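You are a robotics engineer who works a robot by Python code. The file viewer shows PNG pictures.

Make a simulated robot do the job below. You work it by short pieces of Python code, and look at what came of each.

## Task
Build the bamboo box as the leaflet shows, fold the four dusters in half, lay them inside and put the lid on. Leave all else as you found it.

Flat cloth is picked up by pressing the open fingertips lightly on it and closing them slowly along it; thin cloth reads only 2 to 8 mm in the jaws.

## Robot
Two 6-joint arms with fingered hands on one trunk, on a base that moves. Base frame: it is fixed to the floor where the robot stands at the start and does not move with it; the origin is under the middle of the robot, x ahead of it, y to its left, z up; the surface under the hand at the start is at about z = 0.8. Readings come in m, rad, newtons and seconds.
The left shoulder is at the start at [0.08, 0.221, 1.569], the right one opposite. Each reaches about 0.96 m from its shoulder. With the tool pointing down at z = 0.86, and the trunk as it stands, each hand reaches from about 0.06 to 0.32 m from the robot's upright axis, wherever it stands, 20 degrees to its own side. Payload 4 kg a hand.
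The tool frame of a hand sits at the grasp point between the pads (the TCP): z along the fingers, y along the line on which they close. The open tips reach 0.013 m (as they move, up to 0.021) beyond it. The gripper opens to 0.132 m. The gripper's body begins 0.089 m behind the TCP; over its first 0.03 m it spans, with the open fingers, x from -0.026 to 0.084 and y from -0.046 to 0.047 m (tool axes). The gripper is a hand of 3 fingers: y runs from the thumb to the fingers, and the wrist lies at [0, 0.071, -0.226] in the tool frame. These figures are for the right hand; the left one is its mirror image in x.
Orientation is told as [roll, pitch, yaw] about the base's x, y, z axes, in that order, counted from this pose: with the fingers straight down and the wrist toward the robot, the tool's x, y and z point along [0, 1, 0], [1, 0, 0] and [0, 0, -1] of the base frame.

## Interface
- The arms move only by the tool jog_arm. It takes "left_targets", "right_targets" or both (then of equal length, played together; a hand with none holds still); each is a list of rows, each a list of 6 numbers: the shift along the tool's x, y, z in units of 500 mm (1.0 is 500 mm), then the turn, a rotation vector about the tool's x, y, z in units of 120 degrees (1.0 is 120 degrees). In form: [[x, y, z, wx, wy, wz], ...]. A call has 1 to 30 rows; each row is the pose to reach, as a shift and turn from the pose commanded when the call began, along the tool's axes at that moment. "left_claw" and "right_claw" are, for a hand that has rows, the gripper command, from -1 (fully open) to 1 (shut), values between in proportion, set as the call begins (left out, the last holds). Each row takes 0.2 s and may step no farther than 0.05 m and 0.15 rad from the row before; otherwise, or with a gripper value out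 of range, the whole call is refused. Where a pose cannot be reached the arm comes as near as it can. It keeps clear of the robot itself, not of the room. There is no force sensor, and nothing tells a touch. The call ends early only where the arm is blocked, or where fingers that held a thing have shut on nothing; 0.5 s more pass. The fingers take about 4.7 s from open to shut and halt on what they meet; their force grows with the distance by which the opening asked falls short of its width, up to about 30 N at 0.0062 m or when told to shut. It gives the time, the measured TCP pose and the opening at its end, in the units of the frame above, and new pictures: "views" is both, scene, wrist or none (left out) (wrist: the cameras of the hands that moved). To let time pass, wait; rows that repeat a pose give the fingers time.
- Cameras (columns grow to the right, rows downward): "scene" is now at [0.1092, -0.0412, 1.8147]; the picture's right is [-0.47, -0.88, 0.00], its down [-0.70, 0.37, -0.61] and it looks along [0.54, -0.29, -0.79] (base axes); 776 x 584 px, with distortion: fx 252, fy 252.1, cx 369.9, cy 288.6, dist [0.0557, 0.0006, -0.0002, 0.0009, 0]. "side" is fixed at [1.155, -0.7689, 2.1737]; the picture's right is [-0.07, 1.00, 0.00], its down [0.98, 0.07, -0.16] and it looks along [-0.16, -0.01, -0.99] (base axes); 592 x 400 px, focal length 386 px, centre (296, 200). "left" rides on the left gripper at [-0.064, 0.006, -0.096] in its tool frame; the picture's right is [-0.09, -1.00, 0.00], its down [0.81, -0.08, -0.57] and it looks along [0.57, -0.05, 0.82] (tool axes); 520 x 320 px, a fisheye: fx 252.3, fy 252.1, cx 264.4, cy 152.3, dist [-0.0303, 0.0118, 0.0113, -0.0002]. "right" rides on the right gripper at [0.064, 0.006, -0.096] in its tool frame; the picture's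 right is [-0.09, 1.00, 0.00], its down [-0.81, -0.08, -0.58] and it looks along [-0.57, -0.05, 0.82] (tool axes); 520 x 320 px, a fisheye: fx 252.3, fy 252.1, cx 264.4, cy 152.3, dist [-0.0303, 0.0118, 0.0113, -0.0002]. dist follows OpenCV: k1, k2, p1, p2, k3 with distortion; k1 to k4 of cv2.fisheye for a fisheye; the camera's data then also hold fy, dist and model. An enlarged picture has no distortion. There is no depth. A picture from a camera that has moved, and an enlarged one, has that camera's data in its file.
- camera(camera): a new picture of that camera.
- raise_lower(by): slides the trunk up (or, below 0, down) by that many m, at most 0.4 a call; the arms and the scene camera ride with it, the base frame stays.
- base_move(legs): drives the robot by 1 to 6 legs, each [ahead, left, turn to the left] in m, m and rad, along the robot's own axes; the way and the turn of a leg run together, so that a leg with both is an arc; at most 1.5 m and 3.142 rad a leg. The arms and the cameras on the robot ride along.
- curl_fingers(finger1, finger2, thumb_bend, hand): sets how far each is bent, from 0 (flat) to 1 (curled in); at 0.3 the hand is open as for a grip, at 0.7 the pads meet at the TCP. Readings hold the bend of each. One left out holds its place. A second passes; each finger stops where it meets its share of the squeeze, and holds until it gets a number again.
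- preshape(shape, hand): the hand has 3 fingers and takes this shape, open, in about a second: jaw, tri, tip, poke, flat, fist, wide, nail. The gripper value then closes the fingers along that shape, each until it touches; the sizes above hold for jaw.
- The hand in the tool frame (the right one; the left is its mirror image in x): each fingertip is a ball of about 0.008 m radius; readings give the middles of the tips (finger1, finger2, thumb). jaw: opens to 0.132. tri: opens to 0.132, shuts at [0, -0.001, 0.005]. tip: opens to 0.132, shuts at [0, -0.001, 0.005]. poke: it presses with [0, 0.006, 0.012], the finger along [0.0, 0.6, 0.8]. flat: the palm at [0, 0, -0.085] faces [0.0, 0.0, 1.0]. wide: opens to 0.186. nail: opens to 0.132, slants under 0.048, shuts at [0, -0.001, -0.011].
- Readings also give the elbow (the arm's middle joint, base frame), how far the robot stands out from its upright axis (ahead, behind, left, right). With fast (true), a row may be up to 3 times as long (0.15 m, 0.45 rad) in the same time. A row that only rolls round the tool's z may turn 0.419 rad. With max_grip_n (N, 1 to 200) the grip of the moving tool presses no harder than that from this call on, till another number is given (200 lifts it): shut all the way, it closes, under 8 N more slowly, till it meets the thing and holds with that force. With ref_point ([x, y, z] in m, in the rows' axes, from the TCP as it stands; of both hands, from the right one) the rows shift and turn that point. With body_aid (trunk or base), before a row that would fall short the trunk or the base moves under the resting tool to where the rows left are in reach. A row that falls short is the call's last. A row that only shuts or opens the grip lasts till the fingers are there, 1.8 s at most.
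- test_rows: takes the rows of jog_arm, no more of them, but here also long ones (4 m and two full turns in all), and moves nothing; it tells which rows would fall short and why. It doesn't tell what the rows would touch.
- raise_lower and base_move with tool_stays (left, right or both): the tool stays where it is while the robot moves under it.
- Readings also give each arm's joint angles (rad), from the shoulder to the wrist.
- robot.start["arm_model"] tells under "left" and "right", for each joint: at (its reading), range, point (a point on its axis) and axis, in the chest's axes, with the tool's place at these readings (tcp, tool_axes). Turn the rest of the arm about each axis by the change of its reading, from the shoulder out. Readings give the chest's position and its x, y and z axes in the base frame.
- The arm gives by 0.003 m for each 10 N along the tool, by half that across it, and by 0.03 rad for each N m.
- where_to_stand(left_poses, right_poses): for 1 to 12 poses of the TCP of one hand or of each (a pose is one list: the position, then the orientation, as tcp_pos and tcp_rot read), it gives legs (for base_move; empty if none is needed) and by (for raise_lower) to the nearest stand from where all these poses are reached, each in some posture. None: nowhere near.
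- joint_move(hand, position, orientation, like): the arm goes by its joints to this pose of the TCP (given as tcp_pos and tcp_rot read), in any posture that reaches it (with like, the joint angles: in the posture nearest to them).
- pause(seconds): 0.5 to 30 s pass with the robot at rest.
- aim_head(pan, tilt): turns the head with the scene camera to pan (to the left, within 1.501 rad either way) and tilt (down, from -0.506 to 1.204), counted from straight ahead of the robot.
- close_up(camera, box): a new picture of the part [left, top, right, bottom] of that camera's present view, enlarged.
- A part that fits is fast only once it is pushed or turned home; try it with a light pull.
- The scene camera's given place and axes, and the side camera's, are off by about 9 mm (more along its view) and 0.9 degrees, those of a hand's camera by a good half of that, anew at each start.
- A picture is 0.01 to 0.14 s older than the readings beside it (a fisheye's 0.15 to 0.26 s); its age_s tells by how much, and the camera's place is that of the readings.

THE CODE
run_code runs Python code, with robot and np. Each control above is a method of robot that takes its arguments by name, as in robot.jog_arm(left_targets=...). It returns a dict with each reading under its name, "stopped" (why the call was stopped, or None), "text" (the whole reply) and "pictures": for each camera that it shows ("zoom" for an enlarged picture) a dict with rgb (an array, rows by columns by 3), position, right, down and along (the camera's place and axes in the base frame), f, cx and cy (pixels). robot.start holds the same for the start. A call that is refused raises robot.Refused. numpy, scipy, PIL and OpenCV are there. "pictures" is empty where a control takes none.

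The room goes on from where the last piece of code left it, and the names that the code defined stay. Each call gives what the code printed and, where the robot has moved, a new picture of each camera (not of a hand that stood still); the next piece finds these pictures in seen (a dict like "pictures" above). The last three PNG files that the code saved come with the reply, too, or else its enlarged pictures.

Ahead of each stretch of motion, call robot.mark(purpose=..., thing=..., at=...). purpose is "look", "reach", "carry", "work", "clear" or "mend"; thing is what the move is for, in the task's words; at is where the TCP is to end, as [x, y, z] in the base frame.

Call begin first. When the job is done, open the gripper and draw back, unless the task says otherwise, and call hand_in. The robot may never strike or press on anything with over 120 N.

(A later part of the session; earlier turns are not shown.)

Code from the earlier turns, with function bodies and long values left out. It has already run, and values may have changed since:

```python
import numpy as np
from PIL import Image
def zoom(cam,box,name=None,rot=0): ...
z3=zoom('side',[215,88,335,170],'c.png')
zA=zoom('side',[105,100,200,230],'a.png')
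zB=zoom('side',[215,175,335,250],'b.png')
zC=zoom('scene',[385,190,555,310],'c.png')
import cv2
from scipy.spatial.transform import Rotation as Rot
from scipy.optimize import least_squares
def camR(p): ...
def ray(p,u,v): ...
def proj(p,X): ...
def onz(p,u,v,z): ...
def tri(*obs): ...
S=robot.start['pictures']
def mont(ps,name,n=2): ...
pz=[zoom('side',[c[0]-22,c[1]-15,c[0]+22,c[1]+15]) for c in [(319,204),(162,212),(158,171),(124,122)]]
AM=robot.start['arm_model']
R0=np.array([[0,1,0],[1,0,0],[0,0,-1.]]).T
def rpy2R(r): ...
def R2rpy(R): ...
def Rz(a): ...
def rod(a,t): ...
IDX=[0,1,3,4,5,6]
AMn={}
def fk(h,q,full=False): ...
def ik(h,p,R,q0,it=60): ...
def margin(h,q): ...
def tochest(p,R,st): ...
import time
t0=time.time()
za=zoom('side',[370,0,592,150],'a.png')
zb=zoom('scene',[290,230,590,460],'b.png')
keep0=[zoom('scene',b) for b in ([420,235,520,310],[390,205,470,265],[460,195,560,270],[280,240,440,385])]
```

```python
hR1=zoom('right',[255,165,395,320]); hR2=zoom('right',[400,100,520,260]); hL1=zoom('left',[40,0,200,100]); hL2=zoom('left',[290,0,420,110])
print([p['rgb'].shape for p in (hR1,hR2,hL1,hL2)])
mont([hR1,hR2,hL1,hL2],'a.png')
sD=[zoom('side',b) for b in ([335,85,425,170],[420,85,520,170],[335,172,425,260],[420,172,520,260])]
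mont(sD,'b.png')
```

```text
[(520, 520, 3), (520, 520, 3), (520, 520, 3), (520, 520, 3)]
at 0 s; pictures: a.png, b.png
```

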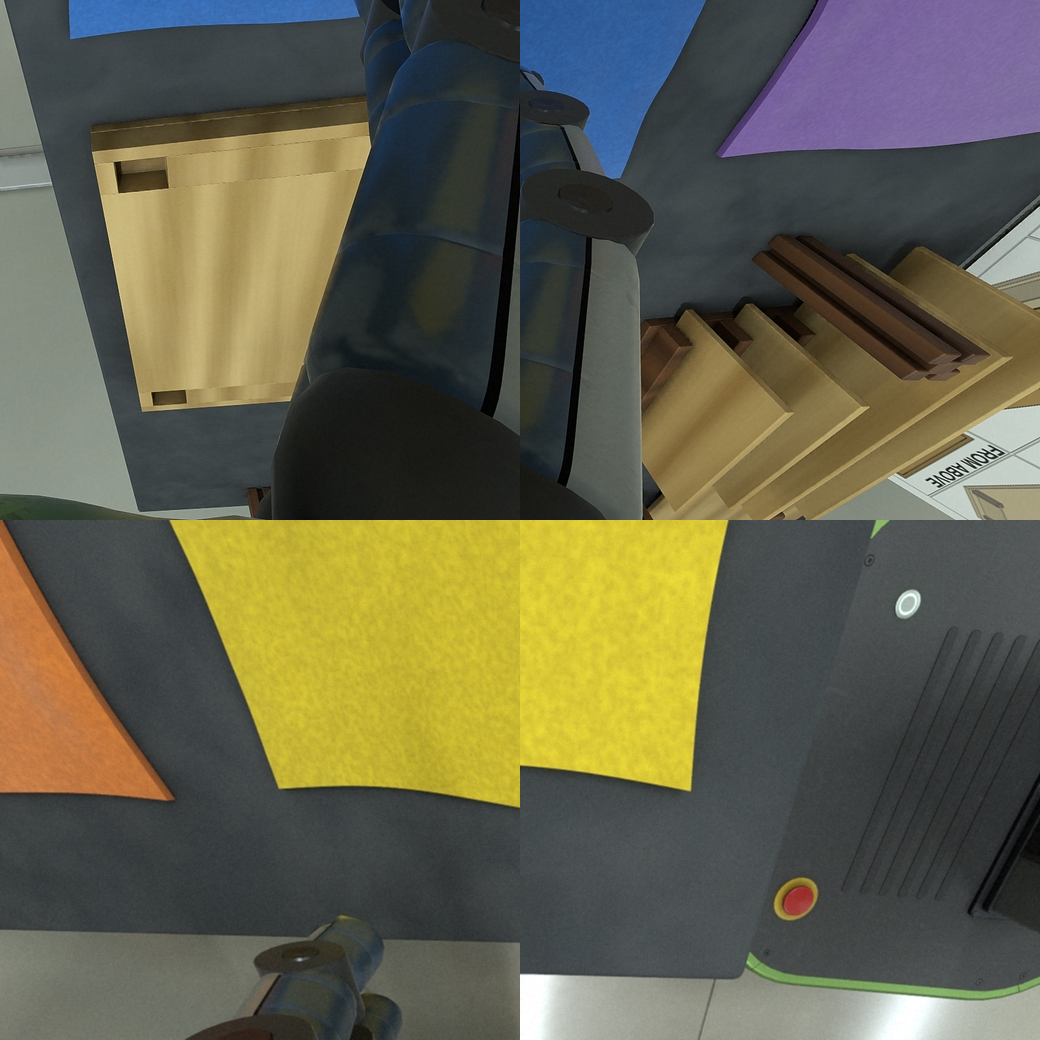

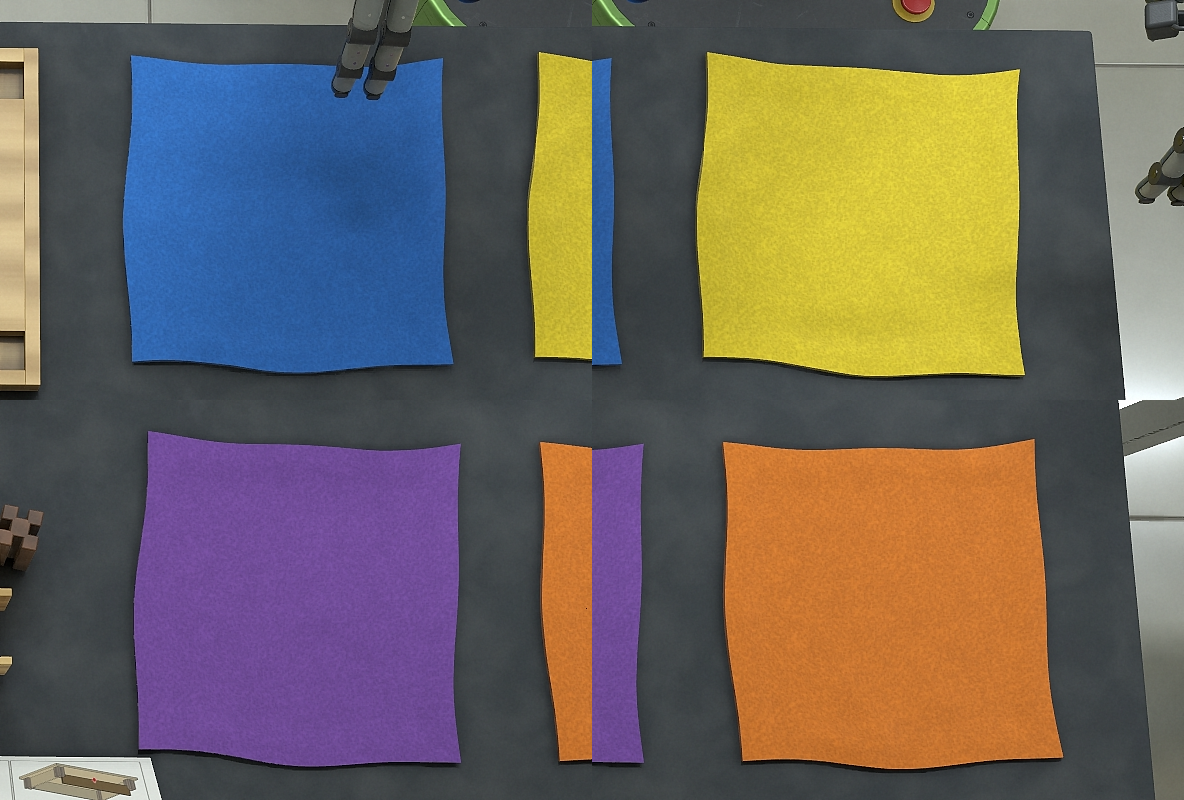

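```python
def tag(p,cam,par): p['cam']=cam; p['pR']=Rot.from_matrix(camR(par)).as_matrix(); p['pP']=np.array(par['position']); return p
for c in S: tag(S[c],c,S[c])
for p in [hR1,hR2]: tag(p,'right',S['right'])
for p in [hL1,hL2]: tag(p,'left',S['left'])
for p in sD+pz+[z3,zA,zB,za]: tag(p,'side',S['side'])
for p in keep0+[zC,zb]: tag(p,'scene',S['scene'])
print(hR1['along'],S['right']['along'],keep0[0]['along'],S['scene']['along'])
CAL={c:np.zeros(6) for c in S}
def cor(p,cal=None):
    d=(cal or CAL)[p['cam']]; W=p['pR']@Rot.from_rotvec(d[3:]).as_matrix()@p['pR'].T
    q=dict(p); q['position']=p['position']+p['pR']@d[:3]
    for k in('right','down','along'): q[k]=W@p[k]
    return q
OBS=[]
def ob(p,**kw):
    for k,(u,v) in kw.items(): OBS.append((p,k,u,v))
ob(sD[0],bNR=(132,56),bNL=(442,59),bFR=(133,361),bFL=(453,363))
ob(sD[1],yNR=(116,53),yNL=(427,70),yFR=(112,357),yFL=(433,375),tNL=(499,31))
ob(sD[2],pNR=(149,32),pNL=(460,45),pFR=(139,349),pFL=(460,363))
ob(sD[3],oNR=(132,43),oNL=(443,40),oFR=(150,361),oFL=(471,358))
ob(keep0[3],yNL=(260,564),yNR=(480,453),yFR=(378,276),bNL=(538,412),bFL=(421,249),pNL=(388,211),pNR=(553,139),pFL=(305,84),pFR=(461,23),oNR=(342,234),oFR=(255,106),oFL=(79,183))
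ob(hR1,bNR=(70,39),BNL=(92,151),BNR=(142,411))
ob(hR2,pNR=(201,156),s1L=(271,413),s2L=(346,406),l1L=(492,356))
ob(hL1,oNL=(175,279),yFL=(279,269)); ob(hL2,yNL=(171,271),tNL=(225,457),estop=(276,381))
ob(za,estop=(282,227))
ob(z3,BNR=(37,31),BNL=(541,35),BFR=(24,380),BFL=(543,384))
ob(keep0[0],BFR=(412,78),BNR=(711,316),BNL=(275,568))
ob(zB,s1R=(126,60),s1L=(424,63),s2R=(123,132),s2L=(424,135),l1R=(39,204),l1L=(505,209),l2R=(36,279),l2L=(506,283))
ob(keep0[1],s1R=(618,258),s1L=(336,384),s2R=(559,211),s2L=(275,332),l1R=(572,136),l1L=(146,317),l2R=(517,95),l2L=(95,267))
ob(pz[0],P1=(300,147)); ob(pz[1],P2=(241,177)); ob(pz[2],P3=(228,151)); ob(pz[3],P4=(226,130))
ob(keep0[1],P1=(187,358)); ob(keep0[2],P2=(148,91),P3=(321,175),P4=(646,248))
ob(zb,tNL=(83,435))
def nxy(p,u,v):
    d=np.linalg.solve(camR(p),ray(p,u,v)); return d
def BA(OBS,fixed={},planes=[],sig=dict(side=0.001,scene=0.0012,left=0.002,right=0.002),extra=None,show=True):
    names=sorted({o[1] for o in OBS}); cams=list(CAL)
    D=[ray(o[0],o[2],o[3]) for o in OBS]
    X0=[]
    for n in names:
        oo=[(cor(o[0]),o[2],o[3]) for o in OBS if o[1]==n]
        X0.append(fixed[n][0] if n in fixed else tri(*oo)[0] if len({tuple(o[0]['position']) for o in oo})>1 else onz(*oo[0],0.8))
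    pr=dict(side=(0.006,0.009),scene=(0.006,0.009),left=(0.003,0.005),right=(0.003,0.005))
    ix={n:i for i,n in enumerate(names)}
    def res(x):
        cal={c:x[6*i:6*i+6] for i,c in enumerate(cams)}; X=x[24:].reshape(-1,3); r=[]
        RR={c:Rot.from_rotvec(cal[c][3:]).as_matrix() for c in cams}
        for (p,n,u,v),d in zip(OBS,D):
            c=p['cam']; dd=p['pR']@RR[c]@p['pR'].T@d; w=X[ix[n]]-p['position']-p['pR']@cal[c][:3]
            r.append((w/np.linalg.norm(w)-dd)/sig[c])
        for c in cams: r.append(cal[c]/np.repeat(pr[c],3))
        for n,(P,s) in fixed.items():
            if n in ix: r.append((X[ix[n]]-P)/s)
        for pl,s in planes:
            z=np.array([X[ix[n],2] for n in pl if n in ix]); r.append((z-z.mean())/s)
        if extra: r.append(extra({n:X[ix[n]] for n in names}))
        return np.concatenate(r)
    s=least_squares(res,np.r_[np.concatenate([CAL[c] for c in cams]),np.ravel(X0)],loss='soft_l1',f_scale=2,x_scale=0.001)
    for i,c in enumerate(cams): CAL[c]=s.x[6*i:6*i+6]
    PT={n:s.x[24:].reshape(-1,3)[ix[n]] for n in names}
    r=res(s.x)[:3*len(OBS)].reshape(-1,3); e=np.linalg.norm(r,axis=1)
    if show:
        print('rms',np.sqrt((e**2).mean()),[(OBS[i][0]['cam'],OBS[i][1],round(e[i],1)) for i in np.argsort(-e)[:6]])
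        for c in cams: print(c,CAL[c])
    return PT
def tips(r,h):
    R=rpy2R(r[h+'_tcp_rot']); return np.array(r[h+'_tcp_pos'])+np.array(r[h+'_fingertips'])@R.T
print(tips(robot.start,'right'),tips(robot.start,'left'))
cl=[c+k for c in 'bypo' for k in('NR','NL','FR','FL')]
PT=BA(OBS,planes=[(cl,0.001),(['BNR','BNL','BFR','BFL'],0.0003),(['P1','P2','P3','P4'],0.0005)])
for n in PT: print(n,PT[n])
print(proj(cor(sD[0]),tips(robot.start,'right')),proj(cor(za),tips(robot.start,'left')),proj(cor(S['right']),tips(robot.start,'right')),proj(cor(S['left']),tips(robot.start,'left')))
```

```text
[-0.0552 -0.5726 -0.818 ] [-0.0552 -0.5726 -0.818 ] [ 0.5398 -0.2864 -0.7916] [ 0.5398 -0.2864 -0.7916]
[[ 0.5956 -0.4546  0.9422]
 [ 0.5961 -0.4788  0.9428]
 [ 0.4471 -0.467   0.9438]] [[ 0.6419 -0.0235  0.9426]
 [ 0.6429  0.0007  0.9424]
 [ 0.4932 -0.0111  0.9432]]
rms 0.448355334815148 [('side', 'yFL', np.float64(1.5)), ('scene', 's2L', np.float64(1.2)), ('scene', 'pNR', np.float64(1.0)), ('scene', 'yNL', np.float64(0.9)), ('scene', 'P2', np.float64(0.9)), ('scene', 'pFR', np.float64(0.8))]
scene [ 0.0014 -0.0027 -0.0019  0.0082 -0.012   0.002 ]
right [ 0.0016 -0.0003 -0.001  -0.0003  0.0042  0.0055]
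left [ 0.0015 -0.0009  0.001  -0.0008  0.0044  0.0032]
side [ 0.0004 -0.0007  0.0005  0.0024  0.0021  0.0035]
BFL [ 0.7974 -0.6822  0.8132]
BFR [ 0.8197 -1.0681  0.8132]
BNL [ 0.5219 -0.6982  0.8132]
BNR [ 0.5445 -1.085   0.8132]
P1 [ 0.9362 -0.7025  0.8993]
P2 [ 1.0061 -1.2374  0.8992]
P3 [ 0.8612 -1.273   0.8993]
P4 [ 0.6893 -1.4143  0.8993]
bFL [ 0.7549 -0.3598  0.7977]
bFR [ 0.7695 -0.6098  0.7976]
bNL [ 0.5028 -0.3726  0.7976]
bNR [ 0.5159 -0.6228  0.7978]
estop [0.1466 0.132  0.2402]
l1L [ 0.9839 -0.7056  0.8911]
l1R [ 1.0012 -1.022   0.8919]
l2L [ 1.0338 -0.7028  0.8924]
l2R [ 1.0519 -1.0196  0.89  ]
oFL [ 1.0559 -0.018   0.7974]
oFR [ 1.075  -0.2685  0.7976]
oNL [ 0.802  -0.0346  0.7971]
oNR [ 0.822  -0.2839  0.7975]
pFL [ 1.0815 -0.3456  0.7976]
pFR [ 1.0872 -0.596   0.7977]
pNL [ 0.8277 -0.3494  0.7975]
pNR [ 0.8334 -0.5981  0.7973]
s1L [ 0.8864 -0.7675  0.8916]
s1R [ 0.8978 -0.9721  0.8924]
s2L [ 0.9368 -0.7639  0.891 ]
s2R [ 0.948  -0.9696  0.8921]
tNL [0.447  0.0196 0.7879]
yFL [ 0.7457 -0.0443  0.7982]
yFR [ 0.745  -0.2958  0.7975]
yNL [ 0.4904 -0.0439  0.7977]
yNR [ 0.4916 -0.2938  0.7974]
[[ 385.3647   87.6846]
 [ 351.8775   85.8517]
 [ 373.4333 -105.8478]] [[419.8991 332.5019]
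 [439.1905 334.5606]
 [426.0642 222.3091]] [[404.2465 106.4845]
 [397.6172 147.0471]
 [125.126  152.9627]] [[113.4044 114.5721]
 [121.4541 154.0876]
 [399.1999 156.5874]]
at 0 s; pictures: none, as the robot has not moved
```

```python
tR=tips(robot.start,'right'); tL=tips(robot.start,'left')
ob(sD[0],r1=(375,90),r2=(342,88)); ob(za,lf1=(414,334),lf2=(434,335),lt=(420,222))
FIX=dict(r1=(tR[0],0.0015),r2=(tR[1],0.0015),lf1=(tL[0],0.0015),lf2=(tL[1],0.0015),lt=(tL[2],0.0015))
PL=[(cl,0.001),(['BNR','BNL','BFR','BFL'],0.0003),(['P1','P2','P3','P4'],0.0005)]
PT=BA(OBS,FIX,PL)
for n in ['BNR','BNL','BFR','BFL','P1','P2','P3','P4','s1L','s1R','l2L','l2R','bNR']: print(n,PT[n])
def sq(p,cs,z):
    X=np.array([onz(cor(p),u,v,z) for u,v in cs]); e=np.roll(X,-1,0)-X
    a=np.angle(np.sum((e[:,0]+1j*e[:,1])**4))/4
    return X.mean(0),np.degrees(a),np.linalg.norm(e,axis=1)
zp=PT['P1'][2]; zb_=PT['BNR'][2]
PC=[[(257,80),(369,103),(347,214),(232,190)],[(198,108),(313,129),(291,243),(172,222)],[(220,74),(308,142),(238,230),(148,164)],[(175,76),(288,77),(280,184),(164,181)]]
for p,c in zip(pz,PC): print(sq(p,c,zp))
for c in [[(52,45),(92,45),(91,84),(50,83)],[(486,49),(526,49),(526,88),(486,87)],[(41,324),(83,324),(81,365),(39,365)],[(486,328),(527,328),(528,370),(486,369)]]: print(sq(z3,c,zb_))
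def best(h,p,yaw,st):
    pc,Rc=tochest(p,rpy2R([0,0,np.radians(yaw)]),st)
    sh=AMn[h]['pt'][0]; w=pc+Rc@np.array([0,0.071,-0.226]); az=np.arctan2(w[1]-sh[1],w[0]-sh[0])
    rel=(np.radians(yaw)-st[2]-az+np.pi)%(2*np.pi)-np.pi
    s=1 if h=='left' else -1
    q0=np.array([s*az,0.6,0,0.9,0,-1.3,0.]); q0[6]=rel*(1 if h=='left' else 1)
    out=(-1,None)
    for sg in(1,-1):
        q0[6]=sg*rel
        q,e=ik(h,pc,Rc,q0,25)
        if e<1e-3: return margin(h,q),q
    return out
for h,p,y in [('left',(0.936,-0.70,0.88),-97),('right',(1.0,-1.24,0.88),83),('right',(1.04,-0.86,0.88),183)]:
    print(best(h,p,y,(0.38,-0.92,0,1.5)))
```

```text
rms 0.4459396161841885 [('side', 'yFL', np.float64(1.3)), ('scene', 's2L', np.float64(1.2)), ('scene', 'pNR', np.float64(1.0)), ('side', 'oNL', np.float64(0.9)), ('scene', 'P2', np.float64(0.9)), ('scene', 'yNL', np.float64(0.9))]
scene [-0.002  -0.0025 -0.0028  0.0083 -0.0125  0.0034]
right [ 0.0008 -0.0026 -0.005  -0.0001  0.0053  0.006 ]
left [ 0.001   0.0035  0.0009 -0.0036  0.0041  0.0031]
side [ 0.0041 -0.0019  0.0017  0.0027  0.0038  0.0046]
BNR [ 0.544  -1.0774  0.8165]
BNL [ 0.5219 -0.6921  0.8165]
BFR [ 0.8181 -1.0611  0.8165]
BFL [ 0.7963 -0.6764  0.8165]
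P1 [ 0.9348 -0.697   0.9021]
P2 [ 1.0038 -1.2301  0.902 ]
P3 [ 0.8593 -1.2654  0.9021]
P4 [ 0.6878 -1.4059  0.9021]
s1L [ 0.885  -0.7617  0.8946]
s1R [ 0.8961 -0.9656  0.8953]
l2L [ 1.032  -0.6974  0.8956]
l2R [ 1.0497 -1.0131  0.8931]
bNR [ 0.516  -0.6169  0.8016]
(array([ 0.9344, -0.6969,  0.9021]), np.float64(-8.423221425972125), array([0.0287, 0.0288, 0.0293, 0.0287]))
(array([ 1.0034, -1.23  ,  0.9021]), np.float64(-5.673339476812211), array([0.0295, 0.0289, 0.0303, 0.0291]))
(array([ 0.8594, -1.2653,  0.9021]), np.float64(-32.31399196134085), array([0.0294, 0.0282, 0.0294, 0.0289]))
(array([ 0.6876, -1.4058,  0.9021]), np.float64(2.930365191994024), array([0.0294, 0.0292, 0.0301, 0.0287]))
(array([ 0.5689, -1.0489,  0.8165]), np.float64(3.132879450871983), array([0.0306, 0.0315, 0.0313, 0.0307]))
(array([ 0.5503, -0.7174,  0.8165]), np.float64(3.0862878988895175), array([0.0306, 0.0316, 0.0305, 0.0307]))
(array([ 0.7895, -1.0359,  0.8165]), np.float64(3.2082145066741847), array([0.0313, 0.0315, 0.0312, 0.0315]))
(array([ 0.7711, -0.7047,  0.8165]), np.float64(3.4507800455227393), array([0.0306, 0.0323, 0.0312, 0.0315]))
(np.float64(0.42283247665931145), array([-0.1495,  0.2399,  0.    ,  1.3223, -0.6987, -1.5843, -1.5464]))
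(np.float64(0.49316310064495017), array([ 0.0506,  0.492 ,  0.    ,  0.9418, -0.6962, -1.514 , -1.4303]))
(np.float64(0.5428391777623109), array([-0.5048,  0.6326,  0.    ,  0.7036, -0.4269, -0.7388, -2.4591]))
at 0 s; pictures: none, as the robot has not moved
```

```python
def best(h,p,yaw,st,R=None):
    pc,Rc=tochest(p,rpy2R([0,0,np.radians(yaw)]) if R is None else R,st)
    sh=AMn[h]['pt'][0]; w=pc+Rc@np.array([0,0.071,-0.226]); az=np.arctan2(w[1]-sh[1],w[0]-sh[0])
    rel=(np.radians(yaw)-st[2]-az+np.pi)%(2*np.pi)-np.pi
    s=1 if h=='left' else -1
    q,e=ik(h,pc,Rc,np.array([s*az,0.4,0,1.2,0,-1.3,s*rel]),25)
    return (margin(h,q),q) if e<1e-3 else (-1,q)
poses=[('P1','left',(0.935,-0.697),-98),('BL','left',(0.771,-0.705),-87),('s1','left',(0.89,-0.864),-177),('L','left',(0.66,-0.711),-87),
('P2','right',(1.003,-1.23),84),('BR','right',(0.79,-1.036),93),('P3','right',(0.859,-1.265),148),('FL','right',(0.55,-0.717),183),('P4','right',(0.688,-1.406),93),('FR','right',(0.569,-1.049),93),('FR2','right',(0.569,-1.049),183),
('s2','right',(0.94,-0.86),183),('R','right',(0.68,-1.042),93),('R2','right',(0.68,-1.042),273),('l2','right',(1.041,-0.855),183),('l2L','left',(1.041,-0.855),-177),('B','right',(0.78,-0.87),183),('F','right',(0.56,-0.883),183),('FL_','left',(0.56,-0.883),-177)]
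print(' '*30,' '.join('%5s'%p[0] for p in poses))
for st in [(0.38,-0.92,0.0,1.5),(0.36,-0.90,0.058,1.48),(0.40,-0.90,0.058,1.52),(0.40,-0.88,0.058,1.55),(0.34,-0.88,0.058,1.45)]:
    for z in (0.88,0.99):
        print('%25s'%str(st),z,' '.join('%5.2f'%best(h,(*p,z),y,st)[0] for n,h,p,y in poses))
```

```text
P1    BL    s1     L    P2    BR    P3    FL    P4    FR   FR2    s2     R    R2    l2   l2L     B     F   FL_
  (0.38, -0.92, 0.0, 1.5) 0.88  0.44  0.21  0.45  0.16  0.49  0.11  0.24  0.33  0.71 -1.00  0.38  0.55  0.02  0.49  0.56  0.35  0.74  0.39  0.43
  (0.38, -0.92, 0.0, 1.5) 0.99  0.20 -1.00  0.33 -1.00  0.24 -1.00  0.16  0.22  0.42 -1.00  0.07  0.42 -1.00  0.24  0.38  0.24  0.58  0.26  0.20
(0.36, -0.9, 0.058, 1.48) 0.88  0.40  0.13  0.46  0.07  0.49  0.11  0.15  0.41  0.68 -1.00  0.31  0.46  0.03  0.37  0.44  0.39  0.65  0.49  0.50
(0.36, -0.9, 0.058, 1.48) 0.99  0.16 -1.00  0.34 -1.00  0.23 -1.00  0.09  0.18  0.43 -1.00 -1.00  0.35 -1.00  0.11  0.31  0.27  0.50  0.23  0.20
 (0.4, -0.9, 0.058, 1.52) 0.88  0.45  0.20  0.55  0.14  0.53  0.17  0.13  0.31  0.65 -1.00  0.32  0.56  0.09  0.49  0.51  0.45  0.80  0.32  0.32
 (0.4, -0.9, 0.058, 1.52) 0.99  0.20 -1.00  0.41 -1.00  0.27 -1.00  0.07  0.21  0.45 -1.00  0.10  0.42 -1.00  0.25  0.36  0.31  0.54  0.24  0.26
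(0.4, -0.88, 0.058, 1.55) 0.88  0.50  0.24  0.65  0.16  0.64  0.27  0.07  0.31  0.65  0.08  0.31  0.56  0.20  0.48  0.53  0.58  0.81  0.31  0.31
(0.4, -0.88, 0.058, 1.55) 0.99  0.24 -1.00  0.49 -1.00  0.36  0.02  0.02  0.26  0.50 -1.00  0.18  0.41 -1.00  0.25  0.35  0.38  0.58  0.32  0.31
(0.34, -0.88, 0.058, 1.45) 0.88  0.34  0.05  0.45 -1.00  0.47  0.09  0.10  0.39  0.64 -1.00  0.23  0.37  0.02  0.23  0.35  0.40  0.53  0.41  0.46
(0.34, -0.88, 0.058, 1.45) 0.99  0.11 -1.00  0.34 -1.00  0.23 -1.00  0.05  0.14  0.44 -1.00 -1.00  0.27 -1.00 -1.00  0.25  0.29  0.40  0.13  0.19
at 0 s; pictures: none, as the robot has not moved
```

```python
poses=[('P1','left',(0.935,-0.697),-98),('P1b','left',(0.935,-0.697),172),('BL','left',(0.771,-0.705),-87),('BLb','left',(0.771,-0.705),183),('s1','left',(0.89,-0.864),-177),('L','left',(0.66,-0.711),-87),
('P2','right',(1.003,-1.23),84),('P2b','right',(1.003,-1.23),174),('BR','right',(0.79,-1.036),93),('BRb','right',(0.79,-1.036),183),('P3','right',(0.859,-1.265),148),('FL','right',(0.55,-0.717),183),('P4','right',(0.688,-1.406),93),('FR','right',(0.569,-1.049),93),('FR2','right',(0.569,-1.049),183),
('s2','right',(0.94,-0.86),183),('R','right',(0.68,-1.042),93),('l2','right',(1.041,-0.855),183),('l2L','left',(1.041,-0.855),-177),('B','right',(0.78,-0.87),183),('B_','left',(0.78,-0.87),183),('F','right',(0.56,-0.883),183),('F_','left',(0.56,-0.883),-177)]
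print(' '*30,' '.join('%5s'%p[0] for p in poses))
for st in [(0.40,-0.88,0.0,1.569),(0.40,-0.92,0.0,1.569),(0.38,-0.90,0.058,1.569),(0.42,-0.90,0.058,1.569)]:
    for z in (0.88,0.94,0.99):
        print('%25s'%str(st),z,' '.join('%5.2f'%best(h,(*p,z),y,st)[0] for n,h,p,y in poses))
```

```text
P1   P1b    BL   BLb    s1     L    P2   P2b    BR   BRb    P3    FL    P4    FR   FR2    s2     R    l2   l2L     B    B_     F    F_
 (0.4, -0.88, 0.0, 1.569) 0.88  0.54 -1.00  0.28  0.27  0.69  0.20  0.61  0.11  0.31  0.18  0.12  0.28  0.73  0.14  0.35  0.60  0.25  0.44  0.62  0.82  0.89  0.32  0.31
 (0.4, -0.88, 0.0, 1.569) 0.94  0.39 -1.00  0.14  0.22  0.59  0.06  0.54  0.07  0.17  0.13  0.09  0.28  0.63 -1.00  0.27  0.49  0.11  0.45  0.47  0.72  0.78  0.32  0.32
 (0.4, -0.88, 0.0, 1.569) 0.99  0.27 -1.00  0.03  0.18  0.52 -1.00  0.41  0.05  0.06  0.10  0.06  0.28  0.56 -1.00  0.22  0.43 -1.00  0.38  0.39  0.64  0.63  0.32  0.32
 (0.4, -0.92, 0.0, 1.569) 0.88  0.58  0.12  0.36  0.00  0.58  0.31  0.64 -1.00  0.25  0.39  0.29  0.28  0.84  0.05  0.44  0.70  0.16 -1.00  0.48  0.90  0.79  0.31  0.32
 (0.4, -0.92, 0.0, 1.569) 0.94  0.44  0.08  0.22 -1.00  0.48  0.17  0.49 -1.00  0.11  0.32  0.23  0.28  0.71 -1.00  0.38  0.58  0.02  0.57  0.36  0.80  0.69  0.31  0.32
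 (0.4, -0.92, 0.0, 1.569) 0.99  0.32  0.06  0.11 -1.00  0.42  0.06  0.36 -1.00 -1.00  0.27  0.19  0.28  0.56 -1.00  0.27  0.51 -1.00  0.47  0.30  0.72  0.57  0.31  0.32
(0.38, -0.9, 0.058, 1.569) 0.88  0.60  0.03  0.33  0.14  0.61  0.26  0.55  0.06  0.30  0.24  0.19  0.36  0.79  0.11  0.39  0.63  0.22 -1.00  0.29  0.84  0.79  0.40  0.41
(0.38, -0.9, 0.058, 1.569) 0.94  0.44  0.01  0.19  0.10  0.51  0.12  0.53  0.03  0.16  0.19  0.15  0.36  0.68 -1.00  0.31  0.52  0.08  0.50  0.43  0.73  0.68  0.40  0.41
(0.38, -0.9, 0.058, 1.569) 0.99  0.33 -1.00  0.07  0.07  0.45  0.01  0.40  0.01  0.04  0.16  0.12  0.35  0.61 -1.00  0.26  0.45 -1.00  0.41  0.36  0.66  0.61  0.41  0.41
(0.42, -0.9, 0.058, 1.569) 0.88  0.55  0.02  0.31  0.18  0.65  0.24  0.64  0.08  0.27  0.34  0.13  0.26  0.68  0.06  0.06  0.67  0.18  0.65  0.56  0.93  0.88  0.23  0.22
(0.42, -0.9, 0.058, 1.569) 0.94  0.40  0.00  0.17  0.14  0.56  0.10  0.48  0.05  0.12  0.27  0.09  0.26  0.58 -1.00  0.06  0.56  0.04  0.49  0.43  0.78  0.74  0.23  0.22
(0.42, -0.9, 0.058, 1.569) 0.99  0.29 -1.00  0.05  0.11  0.49 -1.00  0.36  0.03  0.01  0.23  0.07  0.26  0.51 -1.00  0.06  0.49 -1.00  0.42  0.36  0.63  0.60  0.23  0.23
at 0 s; pictures: none, as the robot has not moved
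```

```python
ST=robot.start
def upd(r):
    global ST
    if 'left_tcp_pos' in r: ST=r
    return r
def pose(h):
    return np.array(ST[h+'_tcp_pos']),rpy2R(ST[h+'_tcp_rot'])
def p6(h,yaw_near=None):
    v=np.r_[ST[h+'_tcp_pos'],np.degrees(ST[h+'_tcp_rot'])]
    if yaw_near is not None: v[5]+=360*round((yaw_near-v[5])/360)
    return v
def R6(v): return rpy2R(np.radians(v[3:6]))
def dense(w,rad=0.03):
    w=[np.array(a,float) for a in w]; out=[w[0]]
    for i in range(1,len(w)-1):
        a,b,c=w[i-1],w[i],w[i+1]; ri=rad[i-1] if np.ndim(rad) else rad
        fa=min(0.5,ri/max(np.linalg.norm((b-a)[:3]),1e-6)); fc=min(0.5,ri/max(np.linalg.norm((c-b)[:3]),1e-6))
        A=b+(a-b)*fa; C=b+(c-b)*fc
        out+=[(1-t)**2*A+2*t*(1-t)*b+t*t*C for t in np.linspace(0,1,9)]
    out.append(w[-1]); return np.array(out)
def cost(D,v,wv):
    c=[max(np.linalg.norm(b[:3]-a[:3])/v,np.radians(np.linalg.norm(b[3:]-a[3:]))/wv) for a,b in zip(D[:-1],D[1:])]
    return np.r_[0,np.cumsum(np.array(c)+1e-9)]
def ease(n,k=2):
    w=np.array([min(1,(i+1)/(k+0.5),(n-i)/(k+1)) for i in range(n)]); return np.cumsum(w)
def nrows(L,k=2):
    n=1
    while ease(n,k)[-1]<L: n+=1
    return n
def sample(D,v,wv,n=None,k=2):
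    s=cost(D,v,wv); n=n or nrows(s[-1],k); e=ease(n,k); t=e/e[-1]*s[-1]
    return np.array([np.interp(t,s,D[:,j]) for j in range(6)]).T
def torows(start,Q):
    p0,Rs=start[:3],R6(start)
    return [list(np.r_[Rs.T@(q[:3]-p0)/0.5,Rot.from_matrix(Rs.T@R6(q)).as_rotvec()/np.radians(120)]) for q in Q]
def claw(w): return float(np.clip(1-2*w/0.132,-1,1))
def plan(W,v=0.045,wv=0.14,rad=0.03,start={},n=None,k=2):
    D={};s0={}
    for h,w in W.items():
        s0[h]=np.array(start[h],float) if h in start else p6(h,w[0][5]); D[h]=dense([s0[h]]+list(w),rad)
    n=n or max(nrows(cost(D[h],v,wv)[-1],k) for h in D)
    Q={h:sample(D[h],v,wv,n,k) for h in D}
    return {h+'_targets':torows(s0[h],Q[h]) for h in D},Q
def stand():
    x,y,hd=ST['robot x, y, heading']; return (x,y,hd,ST['chest position'][2])
def chk(Q,st=None):
    for h in Q:
        q=np.array(ST[h+'_joint angles']); ms=[]
        for a in Q[h]:
            q,e=ik(h,*tochest(a[:3],R6(a),st or stand()),q,25); ms.append(margin(h,q) if e<1e-3 else -1)
        print(h,len(ms),'margins',' '.join('%.2f'%m for m in ms),'q',q.round(2))
def test(W,**kw):
    rows,Q=plan(W,**kw); chk(Q); print(robot.test_rows(**rows)['text'])
def show(r=None):
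    r=r or ST
    print('t',r['time'],'stopped',r['stopped'])
    for h in('left','right'): print(h,np.array(r[h+'_tcp_pos']),np.degrees(r[h+'_tcp_rot']).round(2),'w',r[h+'_gripper_width'],'q',r[h+'_joint angles'])
def go(W,v=0.045,wv=0.14,rad=0.03,start={},n=None,k=2,op={},**kw):
    rows,Q=plan(W,v,wv,rad,start,n,k)
    for h,w in op.items(): kw[h+'_claw']=claw(w)
    r=upd(robot.jog_arm(**rows,**kw))
    if r['stopped']: print('STOPPED',r['text'])
    for h in W: print(h,len(Q[h]),'rows ->',p6(h,Q[h][-1][5]).round(4),'err mm',((p6(h)-Q[h][-1])[:3]*1000).round(1),'w',r[h+'_gripper_width'])
    return r
W0=dict(left=[(0.56,0.10,0.955,0,0,-50),(0.531,0.224,0.975,0,0,-98.4)],right=[(0.58,-0.40,0.95,0,0,35),(0.599,-0.309,0.975,0,0,84.3)])
test(W0,rad=0.08)
```

```text
left 15 margins 0.18 0.01 -1.00 -1.00 -1.00 -1.00 -1.00 -1.00 -1.00 -1.00 -1.00 -1.00 -1.00 -1.00 -1.00 q [ 0.5   2.16  0.    0.03 -2.46  1.6  -3.  ]
right 15 margins 0.02 0.04 0.07 0.10 0.13 0.15 0.18 0.20 0.23 0.26 0.29 0.32 0.36 0.38 0.40 q [ 0.04  0.41  0.    1.16 -0.7  -1.61 -1.52]
left hand would fall short: row 4, 5, 6, 7, 8, 9, 10, 11, 12, 13, 14, 15 (row 4: joint 5 at its end (1 is at the shoulder); short by 0.005 m and 0.035 rad; another posture of the arm reaches the last pose; with body_aid the robot looks for a place from which the rows are in reach)
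left fingertips at the last pose, as now bent (base frame): [[0.505, 0.154, 0.972], [0.529, 0.151, 0.972], [0.539, 0.3, 0.972]]
right fingertips at the last pose, as now bent (base frame): [[0.593, -0.233, 0.971], [0.617, -0.235, 0.971], [0.59, -0.382, 0.972]]
at 0 s; pictures: scene, side
```

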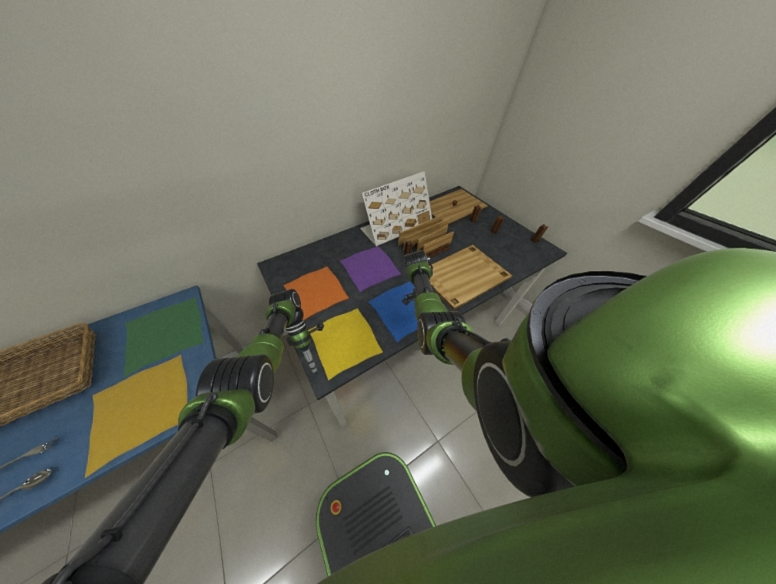

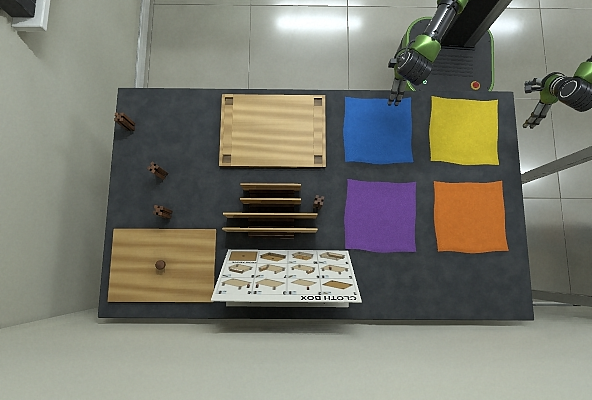

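```python
def fromchest(p,R,st):
    x,y,hd,cz=st; Rc=Rz(hd); return Rc@(p+np.array([0.009,-0.003,0]))+np.array([x,y,cz]),Rc@R
def jpath(h,a,b,n=8,st=None):
    st=st or stand()
    qa=best(h,a[:3],a[5],st,R6(a))[1]; qb=best(h,b[:3],b[5],st,R6(b))[1]; out=[]; y=a[5]
    for t in np.linspace(0,1,n+1)[1:-1]:
        p,R=fromchest(*fk(h,qa+(qb-qa)*t),st); e=np.degrees(R2rpy(R)); e[2]+=360*round((y-e[2])/360); y=e[2]; out.append(np.r_[p,e])
    return out+[np.array(b,float)]
wl=jpath('left',p6('left'),np.array((0.531,0.224,0.975,0,0,-98.4)))
print(np.array(wl))
W0=dict(left=wl,right=[(0.58,-0.40,0.95,0,0,35),(0.599,-0.309,0.975,0,0,84.3)])
test(W0,rad=0.08)
```

```text
[[  0.5921   0.0035   0.9355  -3.7063  -6.8762 -12.3725]
 [  0.6079   0.0211   0.9283  -4.6091 -12.6287 -25.171 ]
 [  0.6145   0.0429   0.9257  -3.1954 -16.5229 -38.6523]
 [  0.6123   0.0695   0.927   -0.4417 -17.8517 -52.4784]
 [  0.6021   0.1012   0.9318   2.3158 -16.3752 -65.8923]
 [  0.5847   0.138    0.9407   3.7958 -12.4037 -78.1557]
 [  0.5609   0.1793   0.9547   3.1512  -6.652  -88.949 ]
 [  0.531    0.224    0.975    0.       0.     -98.4   ]]
left 16 margins -1.00 0.22 0.27 0.28 0.29 0.29 0.30 0.31 0.31 0.32 0.33 0.33 0.34 0.35 0.35 0.36 q [-0.15  0.17  0.    1.49 -0.7  -1.65 -1.63]
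right 16 margins 0.02 0.04 0.06 0.09 0.12 0.14 0.17 0.19 0.21 0.24 0.26 0.29 0.33 0.36 0.39 0.40 q [ 0.04  0.41  0.    1.16 -0.7  -1.61 -1.52]
every row is in reach
left fingertips at the last pose, as now bent (base frame): [[0.505, 0.154, 0.972], [0.529, 0.151, 0.972], [0.539, 0.3, 0.972]]
right fingertips at the last pose, as now bent (base frame): [[0.593, -0.233, 0.971], [0.617, -0.235, 0.971], [0.59, -0.382, 0.972]]
at 0 s; pictures: scene, side
```

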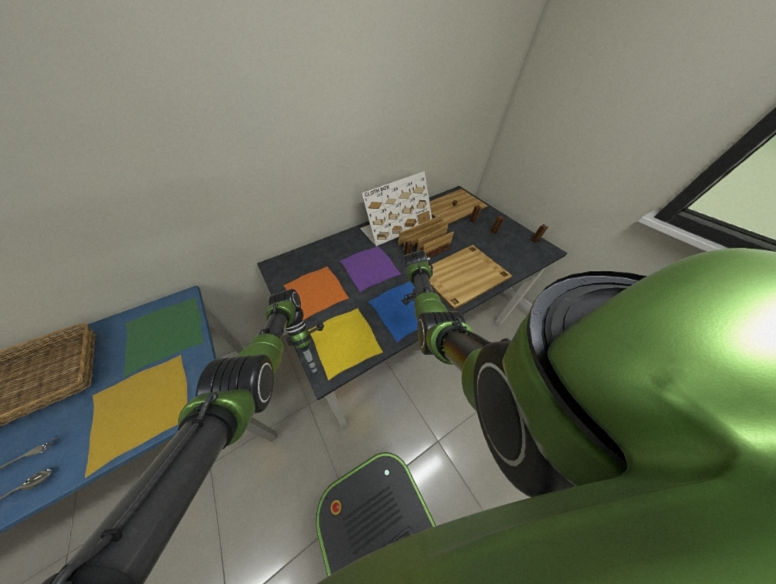

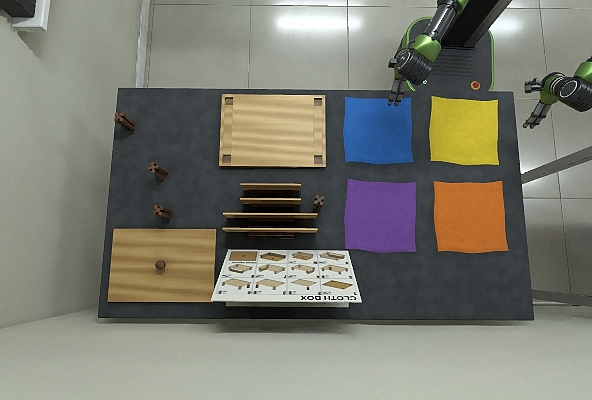

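```python
robot.mark(purpose='reach',thing='corner posts of the bamboo box',at=[0.935,-0.697,0.975])
r=go(W0,rad=0.08,op=dict(left=0.056,right=0.056))
print(r['text'])
def snap(cam):
    p=robot.camera(camera=cam)['pictures'][cam]; PAR[cam]=p; return tag(p,cam,p)
PAR={}
def zoom(cam,box,name=None,rot=0):
    p=robot.close_up(camera=cam,box=[int(round(b)) for b in box])['pictures']['zoom']; tag(p,cam,p)
    if name: Image.fromarray(p['rgb']).rotate(rot).save(name)
    return p
V1={c:snap(c) for c in S}; ST1=ST
```

```text
left 16 rows -> [  0.5277   0.2256   0.9766   0.1146   0.1146 -98.4914] err mm [-3.3  1.6  1.6] w 0.0552
right 16 rows -> [ 0.5973 -0.3083  0.9764  0.      0.1146 84.5113] err mm [-1.7  0.7  1.4] w 0.0554
time: 4.7
left_tcp_pos: [0.5277, 0.2256, 0.9766]
left_tcp_rot: [0.002, 0.002, -1.719]
left_gripper_width: 0.0552
left_shape: jaw
left_bend: [0.53, 0.53, 0.54]
left_fingertips: [[-0.0118, 0.0357, 0.0055], [0.0113, 0.0369, 0.0048], [0.0003, -0.0367, 0.0042]]
left_joint angles: [-0.148, 0.152, 0.0, 1.529, -0.702, -1.651, -1.637]
left_elbow: [0.173, 0.207, 1.204]
right_tcp_pos: [0.5973, -0.3083, 0.9764]
right_tcp_rot: [0.0, 0.002, 1.475]
right_gripper_width: 0.0554
right_shape: jaw
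right_bend: [0.53, 0.53, 0.53]
right_fingertips: [[0.0119, 0.0364, 0.0045], [-0.0122, 0.0359, 0.0054], [0.0002, -0.0367, 0.0043]]
right_joint angles: [0.031, 0.394, 0.0, 1.19, -0.698, -1.621, -1.529]
right_elbow: [0.259, -0.226, 1.237]
left joints allow a turn about the tool's z of: [1.222, -0.524]
right joints allow a turn about the tool's z of: [0.873, -1.396]
trunk travel left (down, up): [-0.821, 0.019]
robot x, y, heading: [-0.0039, 0.0008, 0.002]
stands out: [0.65, 0.29, 0.3, 0.38]
chest position: [0.0041, -0.0003, 1.5687]
chest axes: [[1.0, 0.0, -0.0026], [0.0, 1.0, 0.0002], [0.0026, -0.0002, 1.0]]
head pan, tilt: [-0.487, 0.909]
at 5 s; pictures: scene, right, left, side
```

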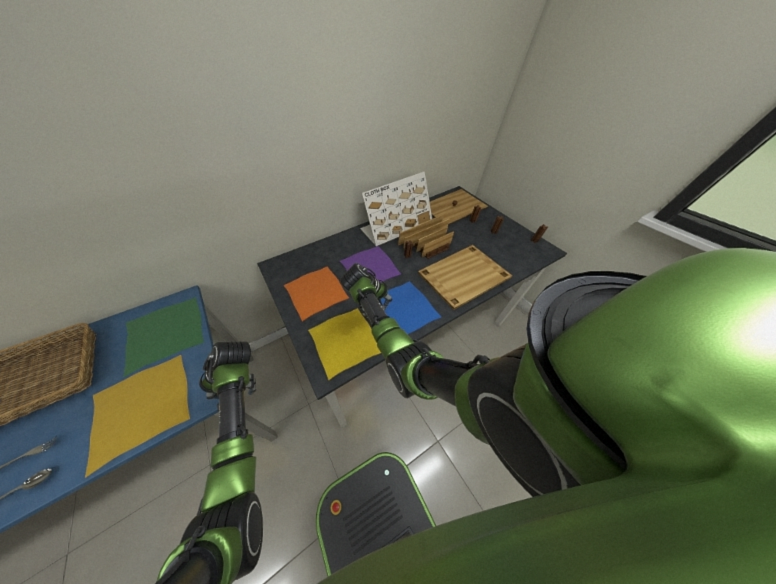

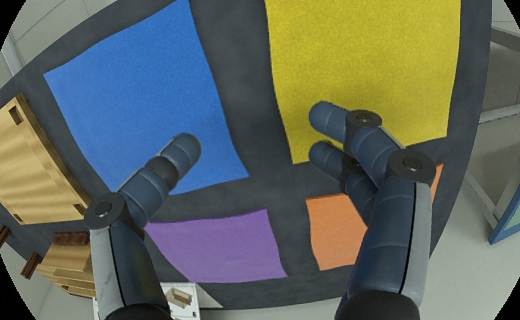

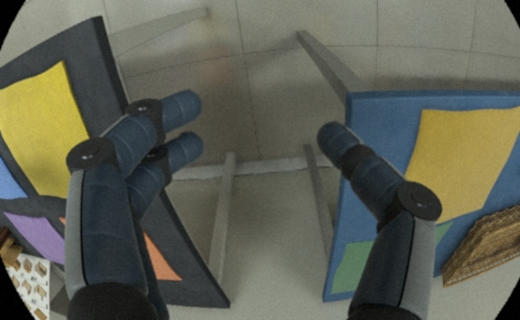

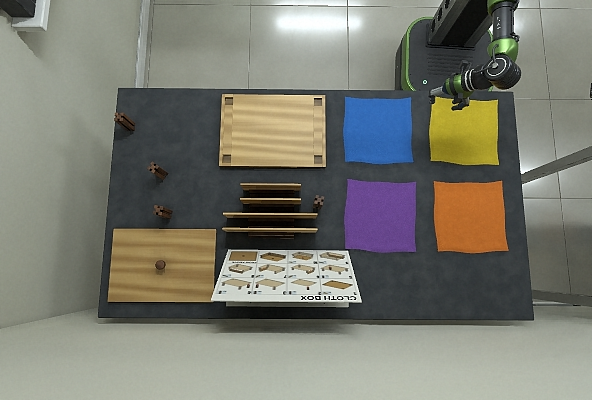

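```python
from PIL import ImageDraw
SZ=dict(scene=(776,584),side=(592,400),left=(520,320),right=(520,320))
def zat(cam,X,half=40):
    u,v=proj(cor(PAR[cam]),X)[0]; W,H=SZ[cam]
    return zoom(cam,[max(0,u-half),max(0,v-half),min(W,u+half),min(H,v+half)])
def autoob(cam,names,half=40,win=12,name='a.png',crop=60):
    out=[];tiles=[]
    for n in names:
        try: p=zat(cam,PT[n],half)
        except Exception as e: print(n,e); continue
        u,v=proj(cor(p),PT[n])[0]; g=cv2.GaussianBlur(p['rgb'].astype(np.float32).max(2),(0,0),1.0)
        H,W=g.shape
        if not(win+3<u<W-win-3 and win+3<v<H-win-3): print(n,'outside',u,v); continue
        c=np.array([[[u,v]]],np.float32)
        for w in (2*win,win):
            if w+3<c[0,0,0]<W-w-3 and w+3<c[0,0,1]<H-w-3: c=cv2.cornerSubPix(g,c,(w,w),(-1,-1),(3,50,0.01))
        a,b=c[0,0]; out.append((p,n,float(a),float(b)))
        im=Image.fromarray(p['rgb']).crop((int(a)-crop,int(b)-crop,int(a)+crop,int(b)+crop)).resize((4*crop,4*crop),Image.BICUBIC); d=ImageDraw.Draw(im)
        for (x,y),col in(((u,v),'cyan'),((a,b),'red')):
            x=(x+0.5-int(a)+crop)*2;y=(y+0.5-int(b)+crop)*2; d.ellipse([x-2,y-2,x+2,y+2],outline=col)
        d.text((3,3),'%d %s'%(len(out)-1,n),fill='white'); tiles.append(np.array(im))
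    mont(tiles,name,5); return out
o1=autoob('right',['bNR','bFL','yFR','yFL','pNL','pFL','oNR','oFR','oNL','BNL','BNR','s1L','s2L'],name='a.png')
o2=autoob('left',['yNL','yFL','oFL','tNL','pNR','bFL'],name='b.png')
o3=autoob('scene',['bNR','bNL','yNL','yNR','yFL','oNL','oFL','oFR','pNR','pFR','BNL','BNR','BFL','BFR'],name='c.png')
```

```text
BNR -1 is not a number from 0 to 520
at 5 s; pictures: a.png, b.png, c.png
```

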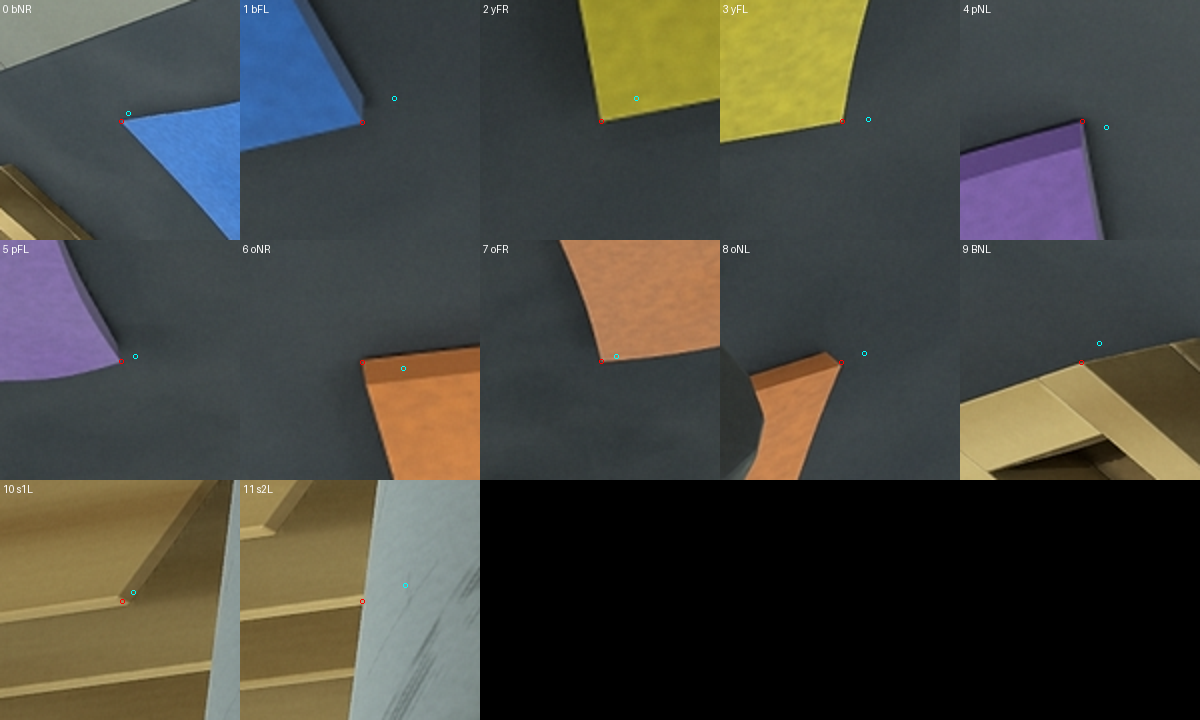

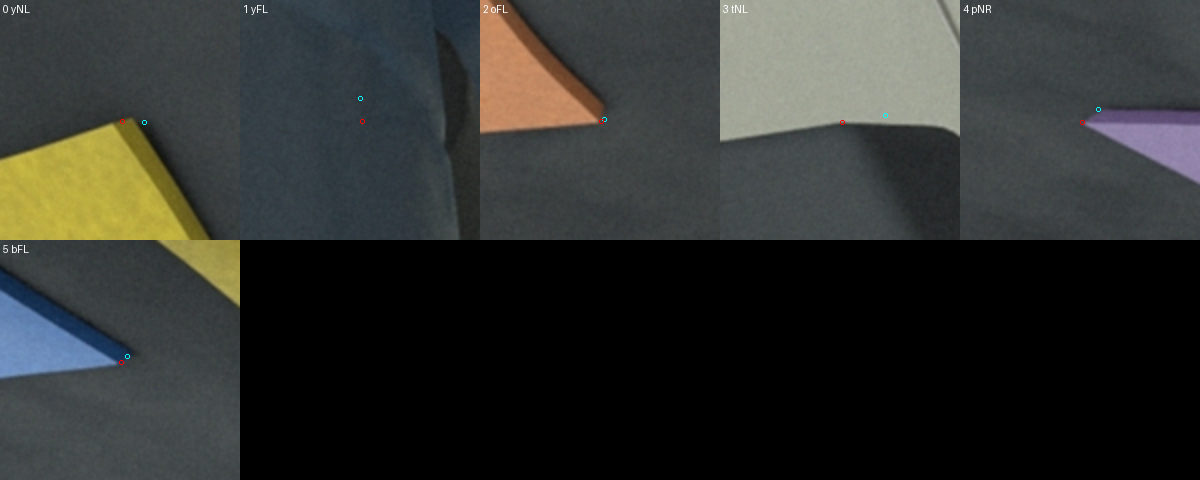

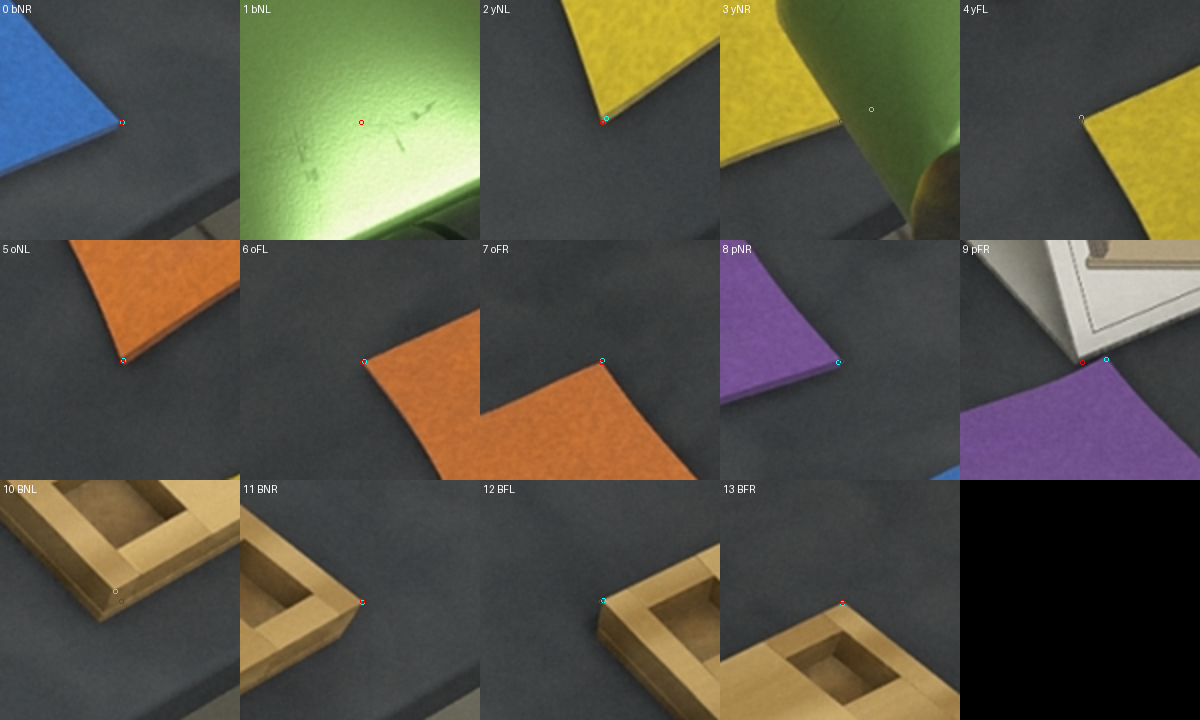

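```python
def take(o,sel):
    for i,d in sel.items():
        p,n,u,v=o[i]; d=d or (0,0); OBS.append((p,n,u+d[0]/2,v+d[1]/2))
take(o1,{0:0,1:0,2:0,3:0,4:(1,26),5:0,6:(4,22),7:0,8:0,9:0,10:(3,1)})
take(o2,{0:(-7,1),2:0,4:0,5:0})
take(o3,{0:0,2:(0,-3),4:0,5:(0,-3),6:0,7:0,8:0,11:0,12:0,13:0})
PT=BA(OBS,FIX,PL)
for n in ['BNR','BNL','BFR','BFL','P1','P2','P3','P4','s1L','s1R','l2L','l2R','bNR']: print(n,PT[n])
robot.mark(purpose='reach',thing='corner posts of the bamboo box',at=[0.932,-0.695,0.976])
r=upd(robot.base_move(legs=[[0.402,-0.921,0.0]])); print(r['text'])
V2={c:snap(c) for c in S}; ST2=ST
```

```text
rms 0.48766324821141044 [('left', 'oNL', np.float64(1.7)), ('left', 'yNL', np.float64(1.3)), ('scene', 's2L', np.float64(1.2)), ('scene', 'pNR', np.float64(1.2)), ('side', 'oNL', np.float64(1.2)), ('side', 'lt', np.float64(0.9))]
scene [ 0.0012 -0.0029  0.0006  0.0097 -0.0163 -0.0009]
right [ 0.0035 -0.0027 -0.0056 -0.0013  0.0104  0.0043]
left [ 0.0011  0.0035 -0.0008 -0.0035  0.0074  0.0011]
side [ 0.0064  0.001   0.0037  0.0026  0.0042 -0.0012]
BNR [ 0.5506 -1.0754  0.8187]
BNL [ 0.5265 -0.6912  0.8186]
BFR [ 0.8238 -1.0577  0.8187]
BFL [ 0.7997 -0.6742  0.8187]
P1 [ 0.9377 -0.6942  0.9044]
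P2 [ 1.0096 -1.2249  0.9043]
P3 [ 0.8658 -1.2608  0.9044]
P4 [ 0.6958 -1.4016  0.9043]
s1L [ 0.8886 -0.7589  0.897 ]
s1R [ 0.9007 -0.9621  0.8976]
l2L [ 1.0346 -0.6941  0.8979]
l2R [ 1.054  -1.0084  0.8956]
bNR [ 0.5203 -0.616   0.804 ]
time: 10.7
left_tcp_pos: [0.9289, -0.6963, 0.9764]
left_tcp_rot: [0.003, 0.002, -1.721]
left_gripper_width: 0.0552
left_shape: jaw
left_bend: [0.53, 0.53, 0.54]
left_fingertips: [[-0.0118, 0.0357, 0.0055], [0.0113, 0.0369, 0.0048], [0.0003, -0.0367, 0.0042]]
left_joint angles: [-0.15, 0.152, 0.0, 1.527, -0.702, -1.651, -1.637]
left_elbow: [0.575, -0.714, 1.204]
right_tcp_pos: [0.9973, -1.2299, 0.9765]
right_tcp_rot: [0.0, 0.002, 1.473]
right_gripper_width: 0.0554
right_shape: jaw
right_bend: [0.53, 0.53, 0.53]
right_fingertips: [[0.0119, 0.0364, 0.0045], [-0.0122, 0.0359, 0.0054], [0.0002, -0.0367, 0.0043]]
right_joint angles: [0.031, 0.394, 0.0, 1.19, -0.698, -1.621, -1.529]
right_elbow: [0.659, -1.148, 1.237]
trunk travel left (down, up): [-0.821, 0.019]
robot x, y, heading: [0.4032, -0.9207, -0.001]
stands out: [0.65, 0.29, 0.3, 0.38]
chest position: [0.4046, -0.9209, 1.5687]
chest axes: [[1.0, -0.002, -0.0025], [0.002, 1.0, 0.0], [0.0025, 0.0, 1.0]]
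head pan, tilt: [-0.487, 0.909]
at 11 s; pictures: scene, right, left, side
```

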